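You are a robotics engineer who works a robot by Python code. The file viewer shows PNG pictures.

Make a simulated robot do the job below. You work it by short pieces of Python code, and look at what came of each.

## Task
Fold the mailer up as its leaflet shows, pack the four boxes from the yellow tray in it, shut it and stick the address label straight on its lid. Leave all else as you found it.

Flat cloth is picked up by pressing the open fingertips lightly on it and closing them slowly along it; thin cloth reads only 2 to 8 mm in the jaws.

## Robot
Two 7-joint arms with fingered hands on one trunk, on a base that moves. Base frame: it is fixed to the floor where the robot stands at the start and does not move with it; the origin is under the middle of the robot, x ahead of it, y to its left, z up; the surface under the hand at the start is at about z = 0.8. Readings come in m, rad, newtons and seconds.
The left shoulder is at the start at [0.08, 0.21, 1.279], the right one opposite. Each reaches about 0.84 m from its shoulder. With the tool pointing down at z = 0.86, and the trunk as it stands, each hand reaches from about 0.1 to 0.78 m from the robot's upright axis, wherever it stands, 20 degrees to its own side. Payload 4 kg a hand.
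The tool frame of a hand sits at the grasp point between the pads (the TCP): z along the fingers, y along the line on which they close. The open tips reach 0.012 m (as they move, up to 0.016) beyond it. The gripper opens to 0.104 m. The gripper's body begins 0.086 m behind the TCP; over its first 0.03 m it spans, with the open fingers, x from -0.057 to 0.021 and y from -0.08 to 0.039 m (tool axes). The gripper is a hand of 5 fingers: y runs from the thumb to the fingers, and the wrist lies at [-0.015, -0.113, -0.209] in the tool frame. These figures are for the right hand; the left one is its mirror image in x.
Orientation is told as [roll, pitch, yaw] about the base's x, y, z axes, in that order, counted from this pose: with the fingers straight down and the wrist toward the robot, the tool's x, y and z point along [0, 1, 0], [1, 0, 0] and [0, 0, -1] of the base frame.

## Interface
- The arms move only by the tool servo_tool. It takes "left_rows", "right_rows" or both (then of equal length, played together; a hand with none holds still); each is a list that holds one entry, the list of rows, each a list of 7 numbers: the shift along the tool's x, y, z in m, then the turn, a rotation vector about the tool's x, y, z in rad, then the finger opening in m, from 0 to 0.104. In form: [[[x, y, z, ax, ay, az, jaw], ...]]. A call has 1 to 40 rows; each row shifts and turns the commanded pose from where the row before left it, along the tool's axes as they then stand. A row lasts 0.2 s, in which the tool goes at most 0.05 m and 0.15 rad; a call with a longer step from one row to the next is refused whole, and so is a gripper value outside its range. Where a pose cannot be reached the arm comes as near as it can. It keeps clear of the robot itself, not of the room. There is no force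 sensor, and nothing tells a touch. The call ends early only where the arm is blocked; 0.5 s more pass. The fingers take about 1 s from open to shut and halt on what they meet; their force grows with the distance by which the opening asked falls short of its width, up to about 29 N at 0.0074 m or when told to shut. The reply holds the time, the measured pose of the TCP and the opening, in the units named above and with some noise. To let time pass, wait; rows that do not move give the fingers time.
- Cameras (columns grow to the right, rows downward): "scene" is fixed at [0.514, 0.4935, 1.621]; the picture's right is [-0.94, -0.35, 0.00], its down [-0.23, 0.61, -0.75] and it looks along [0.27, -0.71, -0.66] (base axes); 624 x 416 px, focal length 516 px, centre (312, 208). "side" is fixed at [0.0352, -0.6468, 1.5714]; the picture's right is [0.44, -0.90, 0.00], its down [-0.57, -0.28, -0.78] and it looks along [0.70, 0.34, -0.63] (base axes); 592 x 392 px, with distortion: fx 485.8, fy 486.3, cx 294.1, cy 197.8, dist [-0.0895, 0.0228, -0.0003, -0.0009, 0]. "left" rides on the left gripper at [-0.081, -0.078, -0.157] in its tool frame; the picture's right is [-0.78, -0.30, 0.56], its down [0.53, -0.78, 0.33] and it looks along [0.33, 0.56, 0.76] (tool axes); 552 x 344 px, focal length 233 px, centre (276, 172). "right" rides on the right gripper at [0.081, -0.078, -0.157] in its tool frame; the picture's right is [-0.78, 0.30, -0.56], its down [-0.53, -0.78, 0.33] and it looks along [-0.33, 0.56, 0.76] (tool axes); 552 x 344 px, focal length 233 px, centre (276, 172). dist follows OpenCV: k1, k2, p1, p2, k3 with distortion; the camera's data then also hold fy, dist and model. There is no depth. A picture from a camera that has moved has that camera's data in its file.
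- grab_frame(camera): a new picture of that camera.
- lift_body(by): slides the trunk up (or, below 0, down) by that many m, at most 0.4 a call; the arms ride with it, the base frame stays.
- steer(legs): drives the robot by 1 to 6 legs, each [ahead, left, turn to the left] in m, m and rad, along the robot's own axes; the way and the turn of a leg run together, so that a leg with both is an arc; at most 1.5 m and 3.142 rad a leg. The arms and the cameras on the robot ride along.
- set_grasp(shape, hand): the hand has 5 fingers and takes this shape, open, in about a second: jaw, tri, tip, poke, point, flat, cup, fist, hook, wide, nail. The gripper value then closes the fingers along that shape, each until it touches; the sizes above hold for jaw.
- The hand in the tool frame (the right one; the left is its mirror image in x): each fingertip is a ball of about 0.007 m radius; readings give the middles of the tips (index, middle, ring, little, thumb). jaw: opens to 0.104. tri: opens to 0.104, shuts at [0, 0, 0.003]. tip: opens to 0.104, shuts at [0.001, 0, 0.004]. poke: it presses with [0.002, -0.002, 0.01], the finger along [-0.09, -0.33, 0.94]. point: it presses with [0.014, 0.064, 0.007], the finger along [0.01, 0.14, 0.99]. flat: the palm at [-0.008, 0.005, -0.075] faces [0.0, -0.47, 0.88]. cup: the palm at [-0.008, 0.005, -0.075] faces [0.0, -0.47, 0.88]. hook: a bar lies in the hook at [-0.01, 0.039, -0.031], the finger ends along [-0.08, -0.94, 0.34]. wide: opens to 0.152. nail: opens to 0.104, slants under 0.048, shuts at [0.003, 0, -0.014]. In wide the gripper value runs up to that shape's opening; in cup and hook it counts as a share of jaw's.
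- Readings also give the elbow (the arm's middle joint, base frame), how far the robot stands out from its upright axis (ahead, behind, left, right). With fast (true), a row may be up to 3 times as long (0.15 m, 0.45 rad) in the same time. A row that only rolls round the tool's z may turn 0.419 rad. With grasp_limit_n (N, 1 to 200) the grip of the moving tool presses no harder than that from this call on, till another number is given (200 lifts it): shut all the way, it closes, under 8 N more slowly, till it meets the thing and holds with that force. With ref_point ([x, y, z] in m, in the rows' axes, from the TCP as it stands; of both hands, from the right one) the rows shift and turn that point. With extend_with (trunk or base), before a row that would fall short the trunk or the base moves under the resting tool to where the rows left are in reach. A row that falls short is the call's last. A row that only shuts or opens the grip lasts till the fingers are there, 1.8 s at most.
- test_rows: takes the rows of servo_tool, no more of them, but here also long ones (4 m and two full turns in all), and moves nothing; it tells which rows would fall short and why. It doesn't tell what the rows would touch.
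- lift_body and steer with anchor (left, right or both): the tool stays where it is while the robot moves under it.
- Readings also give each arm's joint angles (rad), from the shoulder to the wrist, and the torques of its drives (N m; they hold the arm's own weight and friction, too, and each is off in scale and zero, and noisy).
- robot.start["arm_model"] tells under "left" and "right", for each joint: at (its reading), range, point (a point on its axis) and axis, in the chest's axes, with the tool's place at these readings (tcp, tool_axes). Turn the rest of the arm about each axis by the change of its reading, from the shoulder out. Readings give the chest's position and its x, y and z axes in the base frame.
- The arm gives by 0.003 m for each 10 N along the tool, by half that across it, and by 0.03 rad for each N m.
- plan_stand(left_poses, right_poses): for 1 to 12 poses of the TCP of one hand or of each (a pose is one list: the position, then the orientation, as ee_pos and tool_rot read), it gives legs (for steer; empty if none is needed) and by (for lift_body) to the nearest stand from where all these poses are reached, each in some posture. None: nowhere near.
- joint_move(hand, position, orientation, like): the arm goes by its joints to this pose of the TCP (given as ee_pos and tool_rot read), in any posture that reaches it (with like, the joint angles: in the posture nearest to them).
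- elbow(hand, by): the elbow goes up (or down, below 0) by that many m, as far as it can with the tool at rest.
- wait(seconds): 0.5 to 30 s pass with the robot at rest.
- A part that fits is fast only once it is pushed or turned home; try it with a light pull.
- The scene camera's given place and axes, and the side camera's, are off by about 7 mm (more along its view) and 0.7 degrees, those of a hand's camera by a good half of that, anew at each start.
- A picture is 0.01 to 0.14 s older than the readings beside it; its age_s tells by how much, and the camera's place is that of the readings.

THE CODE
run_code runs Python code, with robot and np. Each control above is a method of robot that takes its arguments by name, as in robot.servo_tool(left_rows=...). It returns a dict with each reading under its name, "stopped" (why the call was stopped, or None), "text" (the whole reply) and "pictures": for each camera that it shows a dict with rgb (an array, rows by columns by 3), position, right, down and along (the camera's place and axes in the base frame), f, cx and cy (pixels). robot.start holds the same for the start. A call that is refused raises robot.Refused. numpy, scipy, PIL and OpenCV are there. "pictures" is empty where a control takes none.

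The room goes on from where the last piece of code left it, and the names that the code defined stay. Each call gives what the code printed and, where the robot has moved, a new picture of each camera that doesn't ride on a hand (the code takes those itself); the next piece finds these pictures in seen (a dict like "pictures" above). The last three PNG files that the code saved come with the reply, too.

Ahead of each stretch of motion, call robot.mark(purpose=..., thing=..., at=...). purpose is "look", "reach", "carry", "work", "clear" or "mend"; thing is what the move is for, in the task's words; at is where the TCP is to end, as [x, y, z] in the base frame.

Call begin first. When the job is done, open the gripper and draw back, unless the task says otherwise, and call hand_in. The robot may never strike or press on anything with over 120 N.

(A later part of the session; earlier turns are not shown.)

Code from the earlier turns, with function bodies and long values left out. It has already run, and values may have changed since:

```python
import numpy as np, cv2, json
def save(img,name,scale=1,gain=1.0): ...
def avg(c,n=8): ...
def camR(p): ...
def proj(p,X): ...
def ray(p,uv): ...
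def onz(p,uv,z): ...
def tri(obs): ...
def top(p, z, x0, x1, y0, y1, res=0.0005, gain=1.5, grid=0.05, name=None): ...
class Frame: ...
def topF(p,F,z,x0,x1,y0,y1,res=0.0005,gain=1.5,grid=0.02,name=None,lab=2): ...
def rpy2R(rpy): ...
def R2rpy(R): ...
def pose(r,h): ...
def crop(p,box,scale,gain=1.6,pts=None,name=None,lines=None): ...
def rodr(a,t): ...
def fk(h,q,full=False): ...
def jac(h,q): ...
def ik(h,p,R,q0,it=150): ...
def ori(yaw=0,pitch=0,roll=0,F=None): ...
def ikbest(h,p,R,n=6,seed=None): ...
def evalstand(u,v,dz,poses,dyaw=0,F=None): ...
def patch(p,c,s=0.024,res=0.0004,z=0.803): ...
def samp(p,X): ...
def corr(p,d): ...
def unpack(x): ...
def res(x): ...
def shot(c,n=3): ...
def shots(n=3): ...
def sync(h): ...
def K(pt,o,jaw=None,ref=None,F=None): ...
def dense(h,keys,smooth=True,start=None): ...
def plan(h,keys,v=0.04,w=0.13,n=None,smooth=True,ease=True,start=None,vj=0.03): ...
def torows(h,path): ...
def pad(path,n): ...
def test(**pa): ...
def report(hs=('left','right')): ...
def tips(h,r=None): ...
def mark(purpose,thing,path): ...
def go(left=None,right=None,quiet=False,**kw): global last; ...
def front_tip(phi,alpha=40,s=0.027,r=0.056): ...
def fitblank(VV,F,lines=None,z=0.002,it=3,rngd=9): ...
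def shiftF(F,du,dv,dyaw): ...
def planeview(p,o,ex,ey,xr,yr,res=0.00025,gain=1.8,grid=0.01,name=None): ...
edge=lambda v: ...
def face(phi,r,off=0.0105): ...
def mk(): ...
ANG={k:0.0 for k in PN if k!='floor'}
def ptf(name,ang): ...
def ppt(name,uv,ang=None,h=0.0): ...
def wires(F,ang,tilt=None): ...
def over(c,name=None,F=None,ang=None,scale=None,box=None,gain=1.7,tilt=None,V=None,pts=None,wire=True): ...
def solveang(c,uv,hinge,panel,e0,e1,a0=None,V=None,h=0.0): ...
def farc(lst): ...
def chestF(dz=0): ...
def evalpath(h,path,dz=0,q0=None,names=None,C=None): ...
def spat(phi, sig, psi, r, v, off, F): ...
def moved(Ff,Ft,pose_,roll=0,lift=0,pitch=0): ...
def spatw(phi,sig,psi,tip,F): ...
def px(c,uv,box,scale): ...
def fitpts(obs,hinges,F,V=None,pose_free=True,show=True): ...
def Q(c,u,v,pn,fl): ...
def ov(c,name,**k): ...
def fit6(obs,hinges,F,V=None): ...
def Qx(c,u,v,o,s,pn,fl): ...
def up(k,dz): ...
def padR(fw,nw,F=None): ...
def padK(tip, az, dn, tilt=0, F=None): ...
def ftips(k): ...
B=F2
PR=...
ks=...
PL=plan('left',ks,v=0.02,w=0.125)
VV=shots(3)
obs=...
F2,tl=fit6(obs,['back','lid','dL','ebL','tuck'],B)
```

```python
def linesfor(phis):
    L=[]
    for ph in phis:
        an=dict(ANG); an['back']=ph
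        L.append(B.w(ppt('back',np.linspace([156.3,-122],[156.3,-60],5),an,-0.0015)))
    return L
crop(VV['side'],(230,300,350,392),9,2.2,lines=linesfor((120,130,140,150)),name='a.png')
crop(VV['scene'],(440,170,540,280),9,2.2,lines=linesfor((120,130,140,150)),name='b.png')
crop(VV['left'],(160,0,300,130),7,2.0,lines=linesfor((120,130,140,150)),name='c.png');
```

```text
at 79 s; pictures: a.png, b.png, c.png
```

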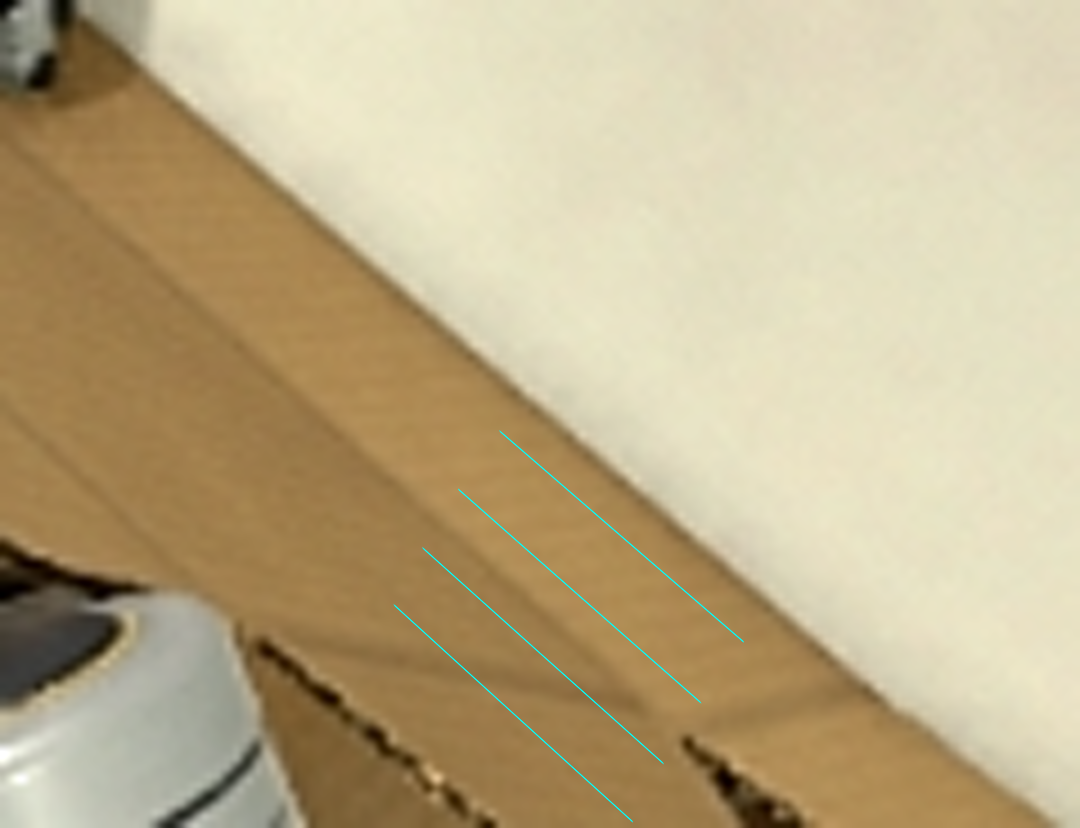

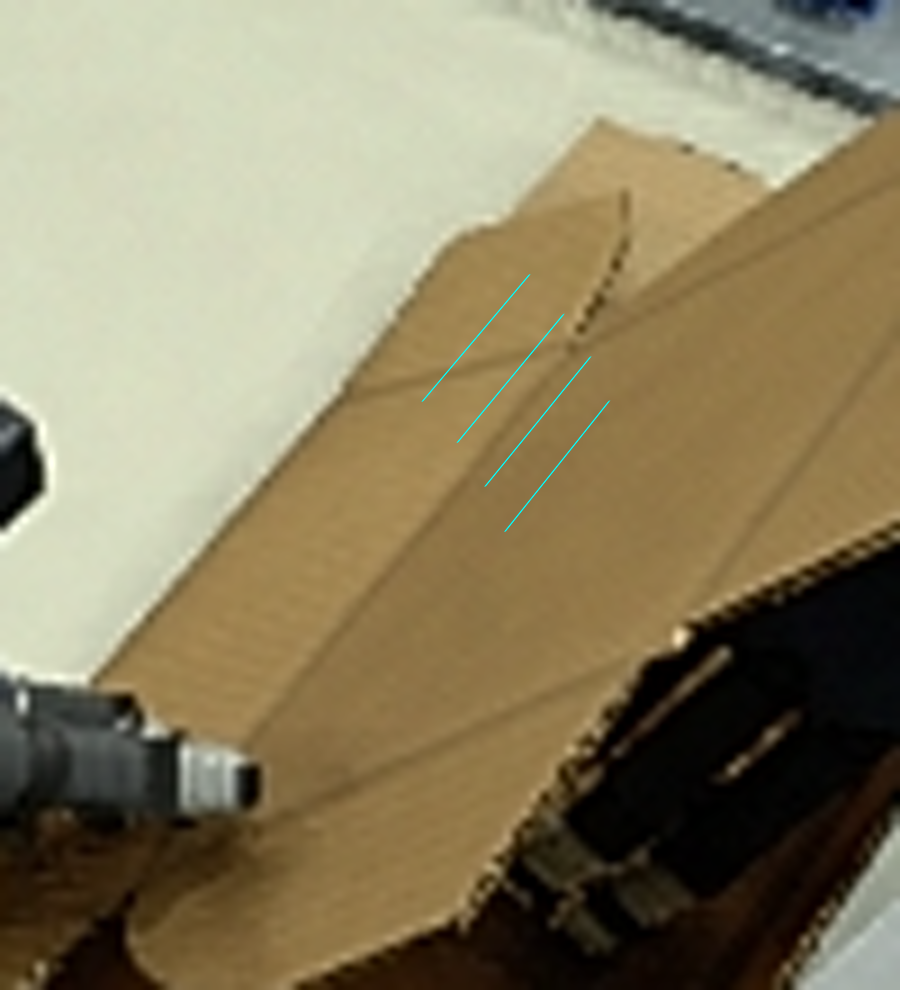

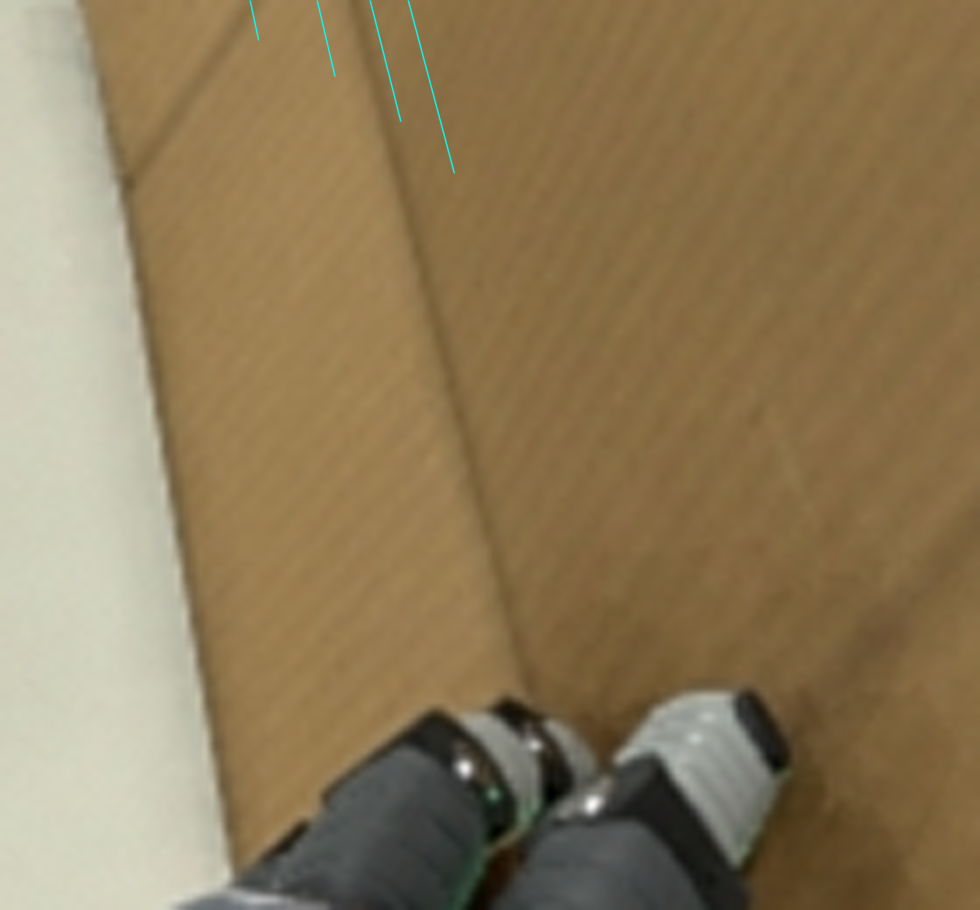

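```python
ANG.update(back=135,lid=-10,ebL=-3,tuck=0)
ks=[padK((56,96,42),-118,35,34),padK((88,114,45),-114,31,10),padK((110,150,42),-104,28,-12),padK((110,178,39),-98,28,-16),padK((86,183,40),-96,29,-12),padK((60,170,45),-94,30,-6),padK((40,135,48),-90,32,0),padK((42,104,47),-86,33,0),padK((63,78,43),-80,33,0)]
for k in ks: print(ftips(k).tolist())
PL=plan('left',ks,v=0.025,w=0.125)
k2=[padK((42,112,47),-85,33,0),padK((28,170,46),-87,33,0),padK((-40,212,44),-86,33,0),padK((-104,214,42),-82,33,0),padK((-112,184,39),-79,33,0),padK((-86,184,39),-80,33,0),padK((-46,168,40),-83,33,0),padK((-22,128,42),-88,33,0),padK((-27,100,41),-92,33,0),padK((-49,79,39),-96,33,0)]
PL2=plan('left',k2,v=0.035,w=0.125,start=PL[-1])
print(len(PL),len(PL2))
t=test(left=PL+PL2)
```

```text
[[45.0, 98.0, 63.0], [56.0, 96.0, 42.0], [74.0, 109.0, 32.0], [102.0, 124.0, 33.0], [39.0, 125.0, 116.0]]
[[85.0, 112.0, 69.0], [88.0, 114.0, 45.0], [97.0, 133.0, 31.0], [118.0, 155.0, 26.0], [91.0, 134.0, 124.0]]
[[116.0, 147.0, 65.0], [110.0, 150.0, 42.0], [107.0, 171.0, 28.0], [116.0, 199.0, 19.0], [132.0, 170.0, 118.0]]
[[118.0, 176.0, 62.0], [110.0, 178.0, 39.0], [104.0, 198.0, 26.0], [108.0, 228.0, 17.0], [133.0, 200.0, 114.0]]
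[[92.0, 181.0, 63.0], [86.0, 183.0, 40.0], [80.0, 203.0, 27.0], [86.0, 233.0, 18.0], [104.0, 204.0, 116.0]]
[[64.0, 168.0, 68.0], [60.0, 170.0, 45.0], [56.0, 190.0, 31.0], [62.0, 220.0, 24.0], [72.0, 190.0, 123.0]]
[[42.0, 132.0, 72.0], [40.0, 135.0, 48.0], [37.0, 156.0, 35.0], [43.0, 186.0, 28.0], [44.0, 153.0, 127.0]]
[[44.0, 101.0, 71.0], [42.0, 104.0, 47.0], [37.0, 125.0, 34.0], [42.0, 155.0, 28.0], [45.0, 121.0, 126.0]]
[[66.0, 75.0, 67.0], [63.0, 78.0, 43.0], [56.0, 98.0, 30.0], [57.0, 129.0, 24.0], [64.0, 95.0, 122.0]]
19 15
left 34 every row is in reach
at 79 s; pictures: scene, side
```

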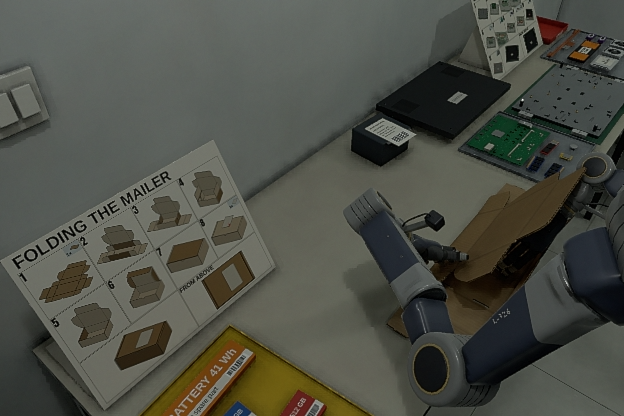

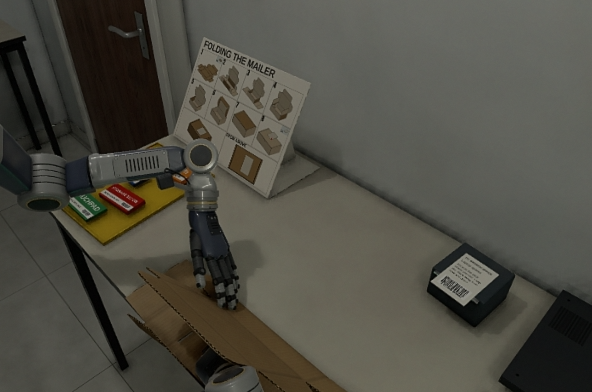

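```python
mark('work','mailer back-left ear',PL)
go(left=PL)
VV=shots(3)
ANG.update(back=55,lid=0,ebL=130)
ov('side','a.png'); ov('scene','b.png'); ov('left','c.png')
print([ (B.l(t)*1000).round(0) for t in tips('left')])
```

```text
t 82.8 chest z 1.2777
left tcp [ -9.2 132.6 100.1] ypr [-47.3  28.8 -72.8] err [-1.1  2.8  3.5] [ 0.2 -0.1  0.1] gap 0.0 q [ 0.93  0.25 -0.95  1.39  1.25 -1.63  0.2 ] tau [0.38, 2.78, 1.08, 7.96, 1.12, 0.07, -0.23]
right tcp [-43.4 -28.1  15.4] ypr [ 88.4  -1.4 -22.9] err [ 0.6 -0.1 12.4] [ 1.3 -1.   0.4] gap 0.0801 q [-0.42 -0.13  0.47  1.71  0.81 -1.45 -2.  ] tau [-0.97, -3.78, -0.02, -2.53, -2.65, 0.19, 0.09]
[array([64., 78., 70.]), array([66., 81., 46.]), array([ 65., 100.,  32.]), array([ 60., 133.,  27.]), array([ 66.,  99., 119.])]
at 83 s; pictures: scene, side, a.png, b.png, c.png
```

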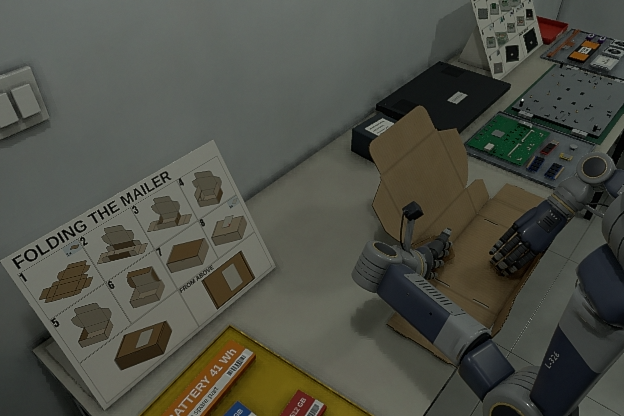

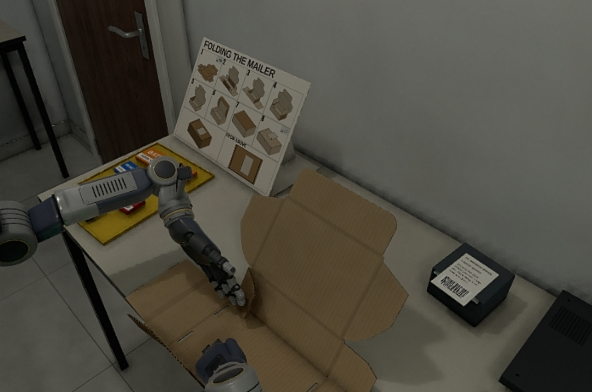

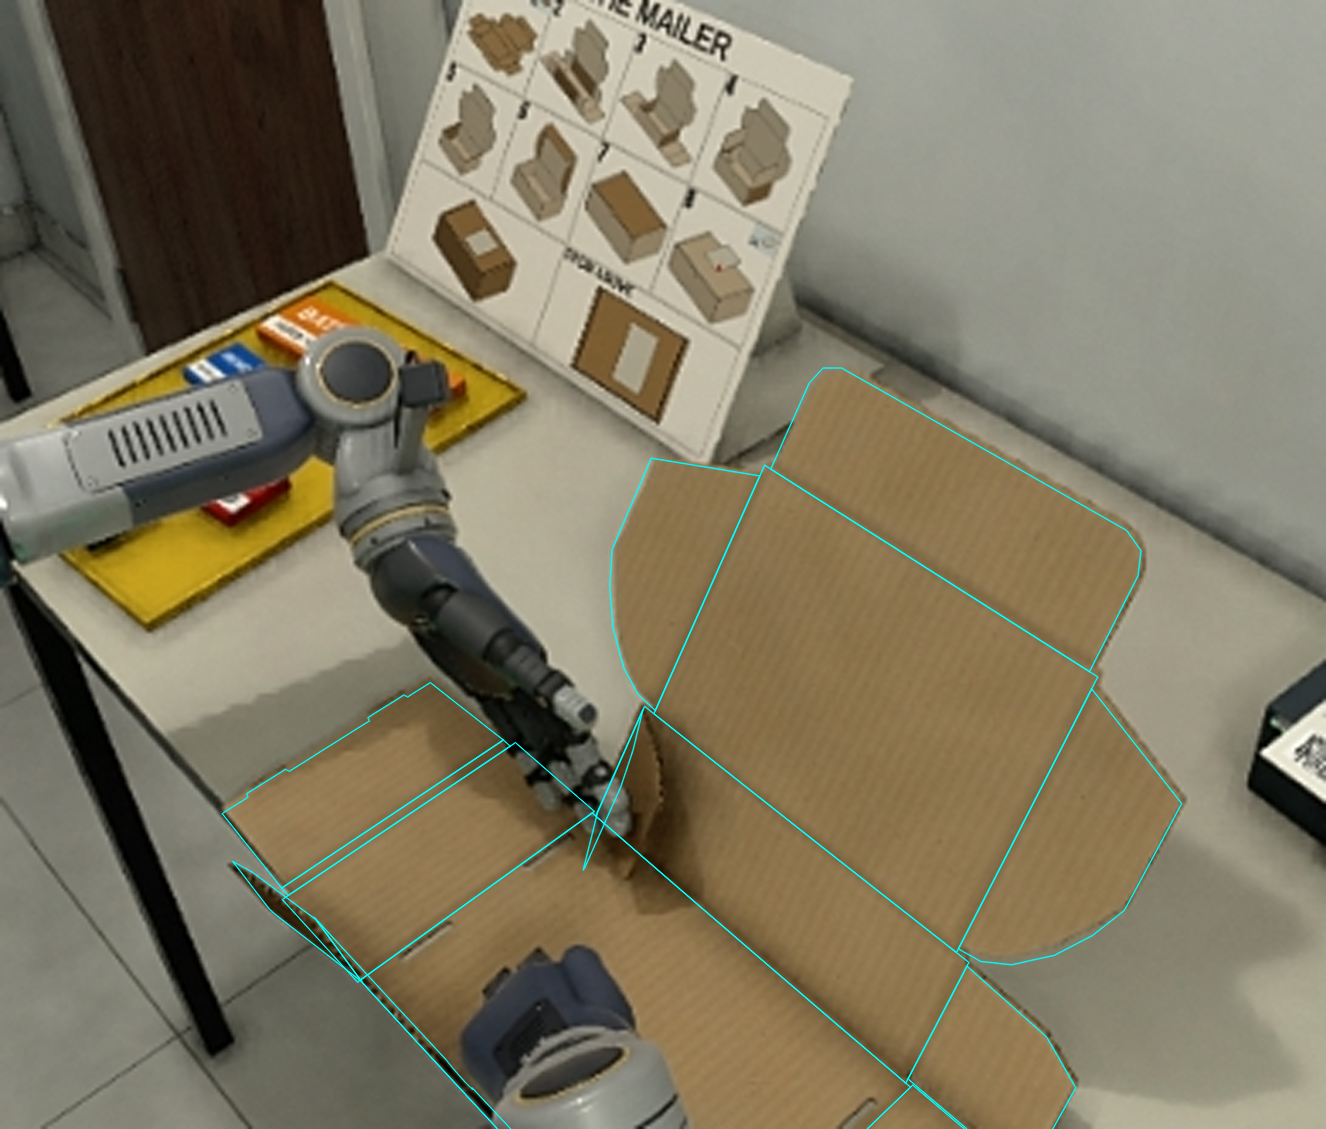

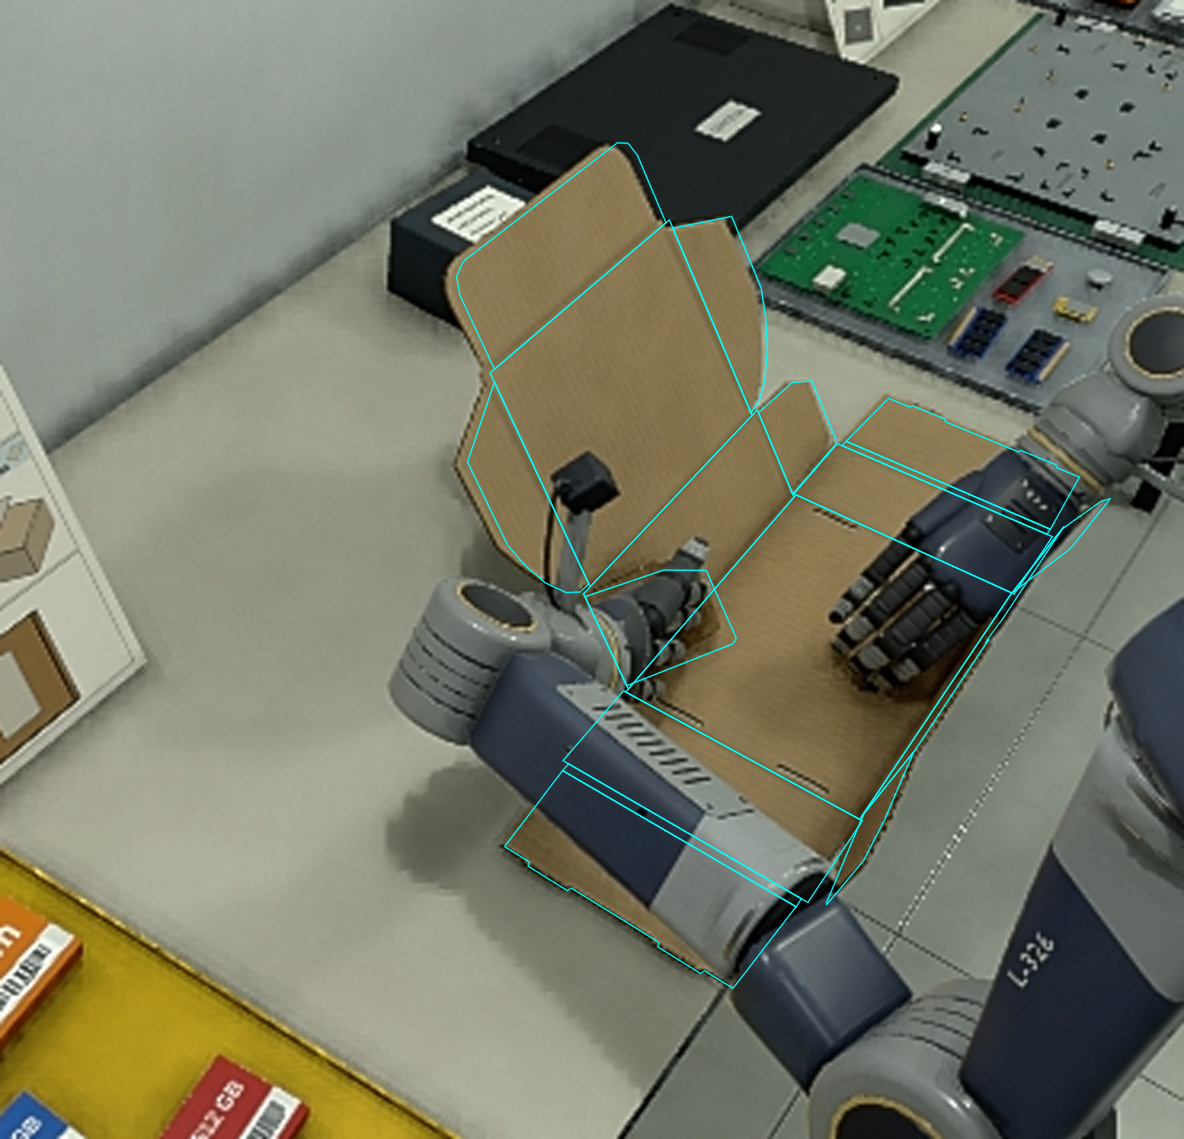

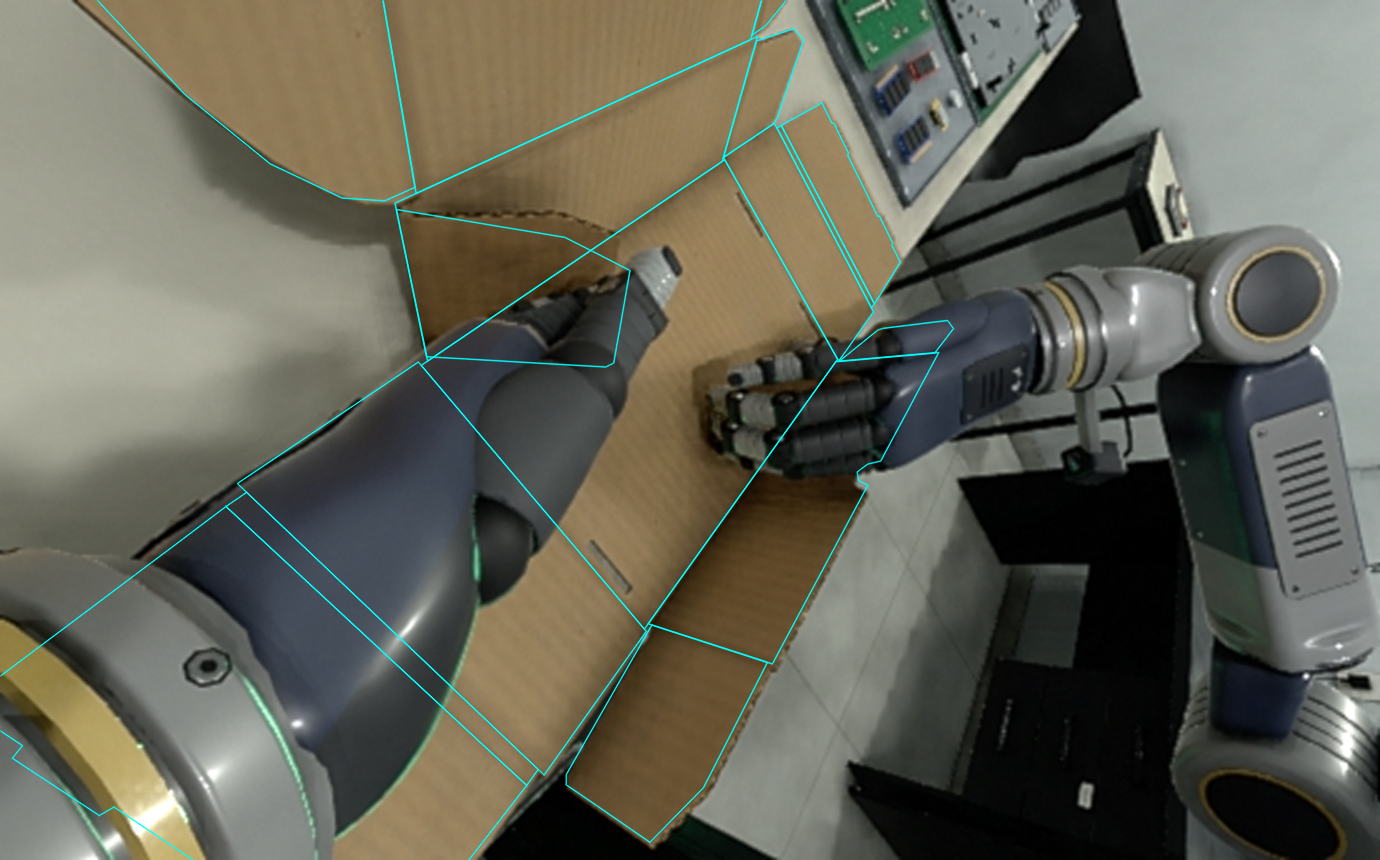

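```python
k2=[padK((44,112,47),-84,33,0),padK((26,170,46),-86,33,0),padK((-40,211,44),-86,33,0),padK((-106,213,42),-82,33,0),padK((-116,184,39),-79,33,0),padK((-88,182,38),-80,33,0),padK((-48,166,39),-83,33,0),padK((-25,128,40),-88,33,0),padK((-31,98,39),-93,33,0),padK((-57,77,36),-99,33,0)]
PL2=plan('left',k2,v=0.03,w=0.125)
t=test(left=PL2)
mark('work','mailer front-left ear',PL2)
go(left=PL2)
VV=shots(3)
ANG.update(back=59,ebL=72,efL=140,front=72)
ov('side','a.png'); ov('scene','b.png'); ov('left','c.png')
print([ (B.l(t)*1000).round(0) for t in tips('left')])
```

```text
left 17 every row is in reach
t 88.2 chest z 1.2798
left tcp [-108.6  152.7   90.3] ypr [-66.5  28.8 -72.8] err [-1.3  3.5  0.7] [ 0.1 -0.1 -0.1] gap 0.0 q [ 1.09  0.91 -2.07  1.49  2.06 -1.09  0.  ] tau [0.19, 3.72, 2.53, 6.6, 0.76, -0.46, -0.26]
right tcp [-42.5 -28.9  15.4] ypr [ 87.3  -0.7 -22.9] err [ 1.5 -0.9 12.4] [ 0.7 -0.9 -0.7] gap 0.0803 q [-0.42 -0.14  0.47  1.72  0.81 -1.43 -1.99] tau [-2.05, -3.59, -1.47, -3.23, -1.86, -0.69, -0.1]
[array([-56.,  76.,  60.]), array([-56.,  77.,  38.]), array([-49.,  98.,  22.]), array([-44., 130.,  18.]), array([-48.,  96., 109.])]
at 89 s; pictures: scene, side, a.png, b.png, c.png
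```

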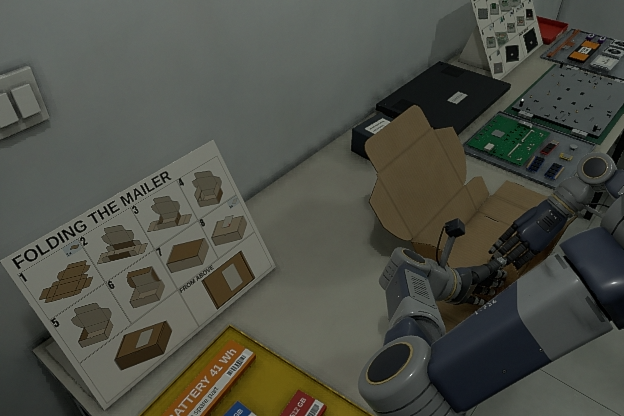

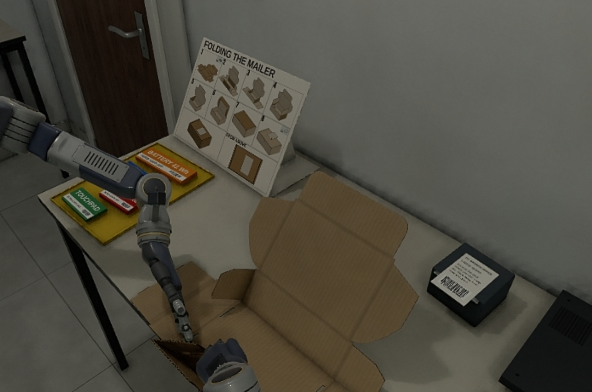

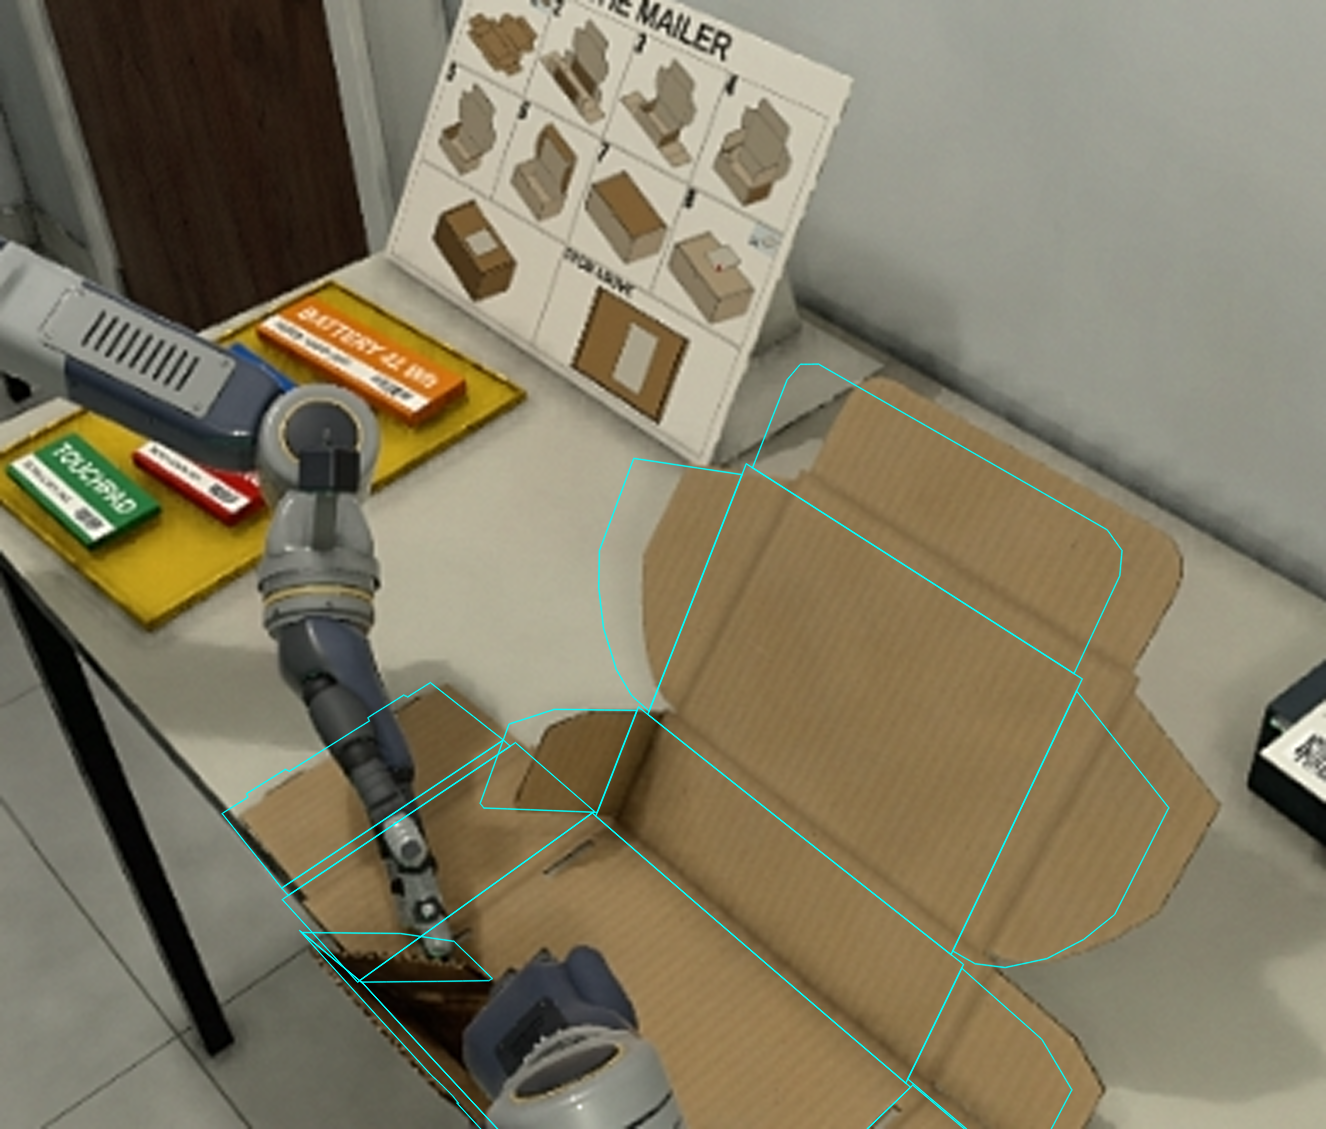

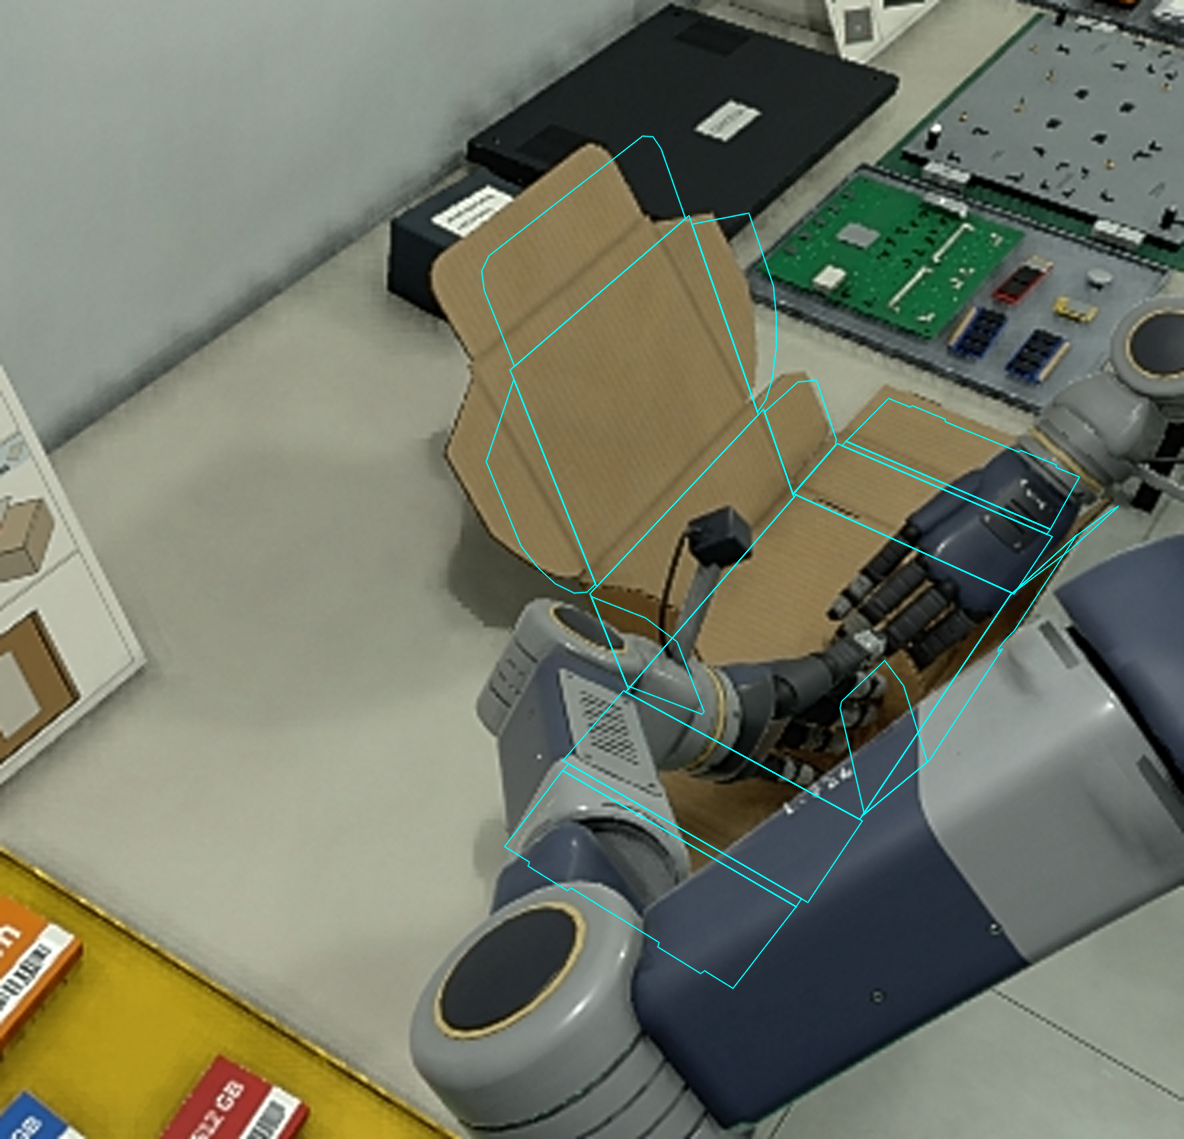

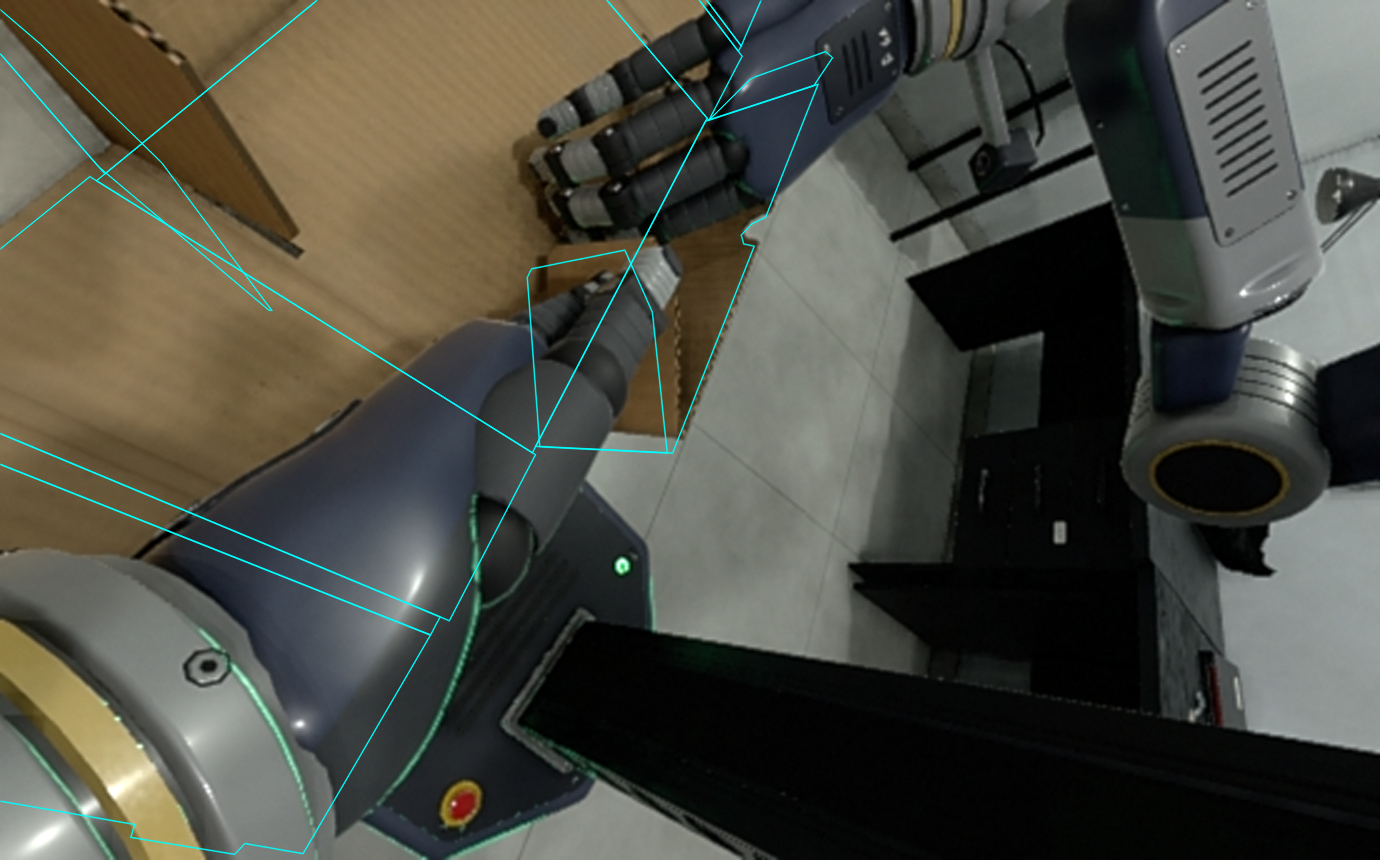

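```python
obs=[Q('side',446,684,'inL',(75.5,280)),Q('side',241,818,'inL',(-75.5,280)),Q('scene',885,386,'inR',(75.5,-280)),Q('side',1105,1090,'ebR',(139,-199.2)),Q('side',1220,805,'dR',(287,-180)),Q('scene',445,453,'dL',(287,180)),Q('side',682,466,'dL',(287,180)),Q('side',1137,677,'lid',(315.6,-114.2)),Q('scene',470,368,'lid',(315.6,114.2)),Q('scene',712,214,'dR',(287,-180)),Q('side',548,724,'ebL',(139,199.2)),Q('side',516,802,'ebL',(86,198)),Q('left',298,234,'ebL',(86,198)),Q('left',185,62,'ebL',(139,199.2)),Q('left',681,438,'front',(-156.5,122.4)),Q('left',110,147,'outL',(83,125.7)),Q('side',594,841,'floor',(61,120)),Q('side',545,873,'floor',(27,120)),Q('left',301,254,'floor',(27,120)),Q('left',656,239,'efL',(-139,199.2)),Q('scene',823,501,'floor',(61,-120)),Q('scene',860,517,'floor',(27,-120))]
F2=fitpts(obs,['back','lid','dL','ebL','dR','ebR','front','efL'],B)
B=F2
ov('side','a.png'); ov('scene','b.png'); ov('left','c.png')
```

```text
shift [  4.6 -10.9] 0.23 {'back': 54.4, 'lid': -6.2, 'dL': 9.6, 'ebL': 79.9, 'dR': 1.8, 'ebR': -4.5, 'front': 64.0, 'efL': 143.1} res [1.1 1.3 0.9 0.  0.3 0.6 2.  1.5 0.2 0.2 1.9 3.2 1.8 1.3 1.8 3.9 1.7 1.4
 1.9 0.2 1.8 0.6]
at 89 s; pictures: a.png, b.png, c.png
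```

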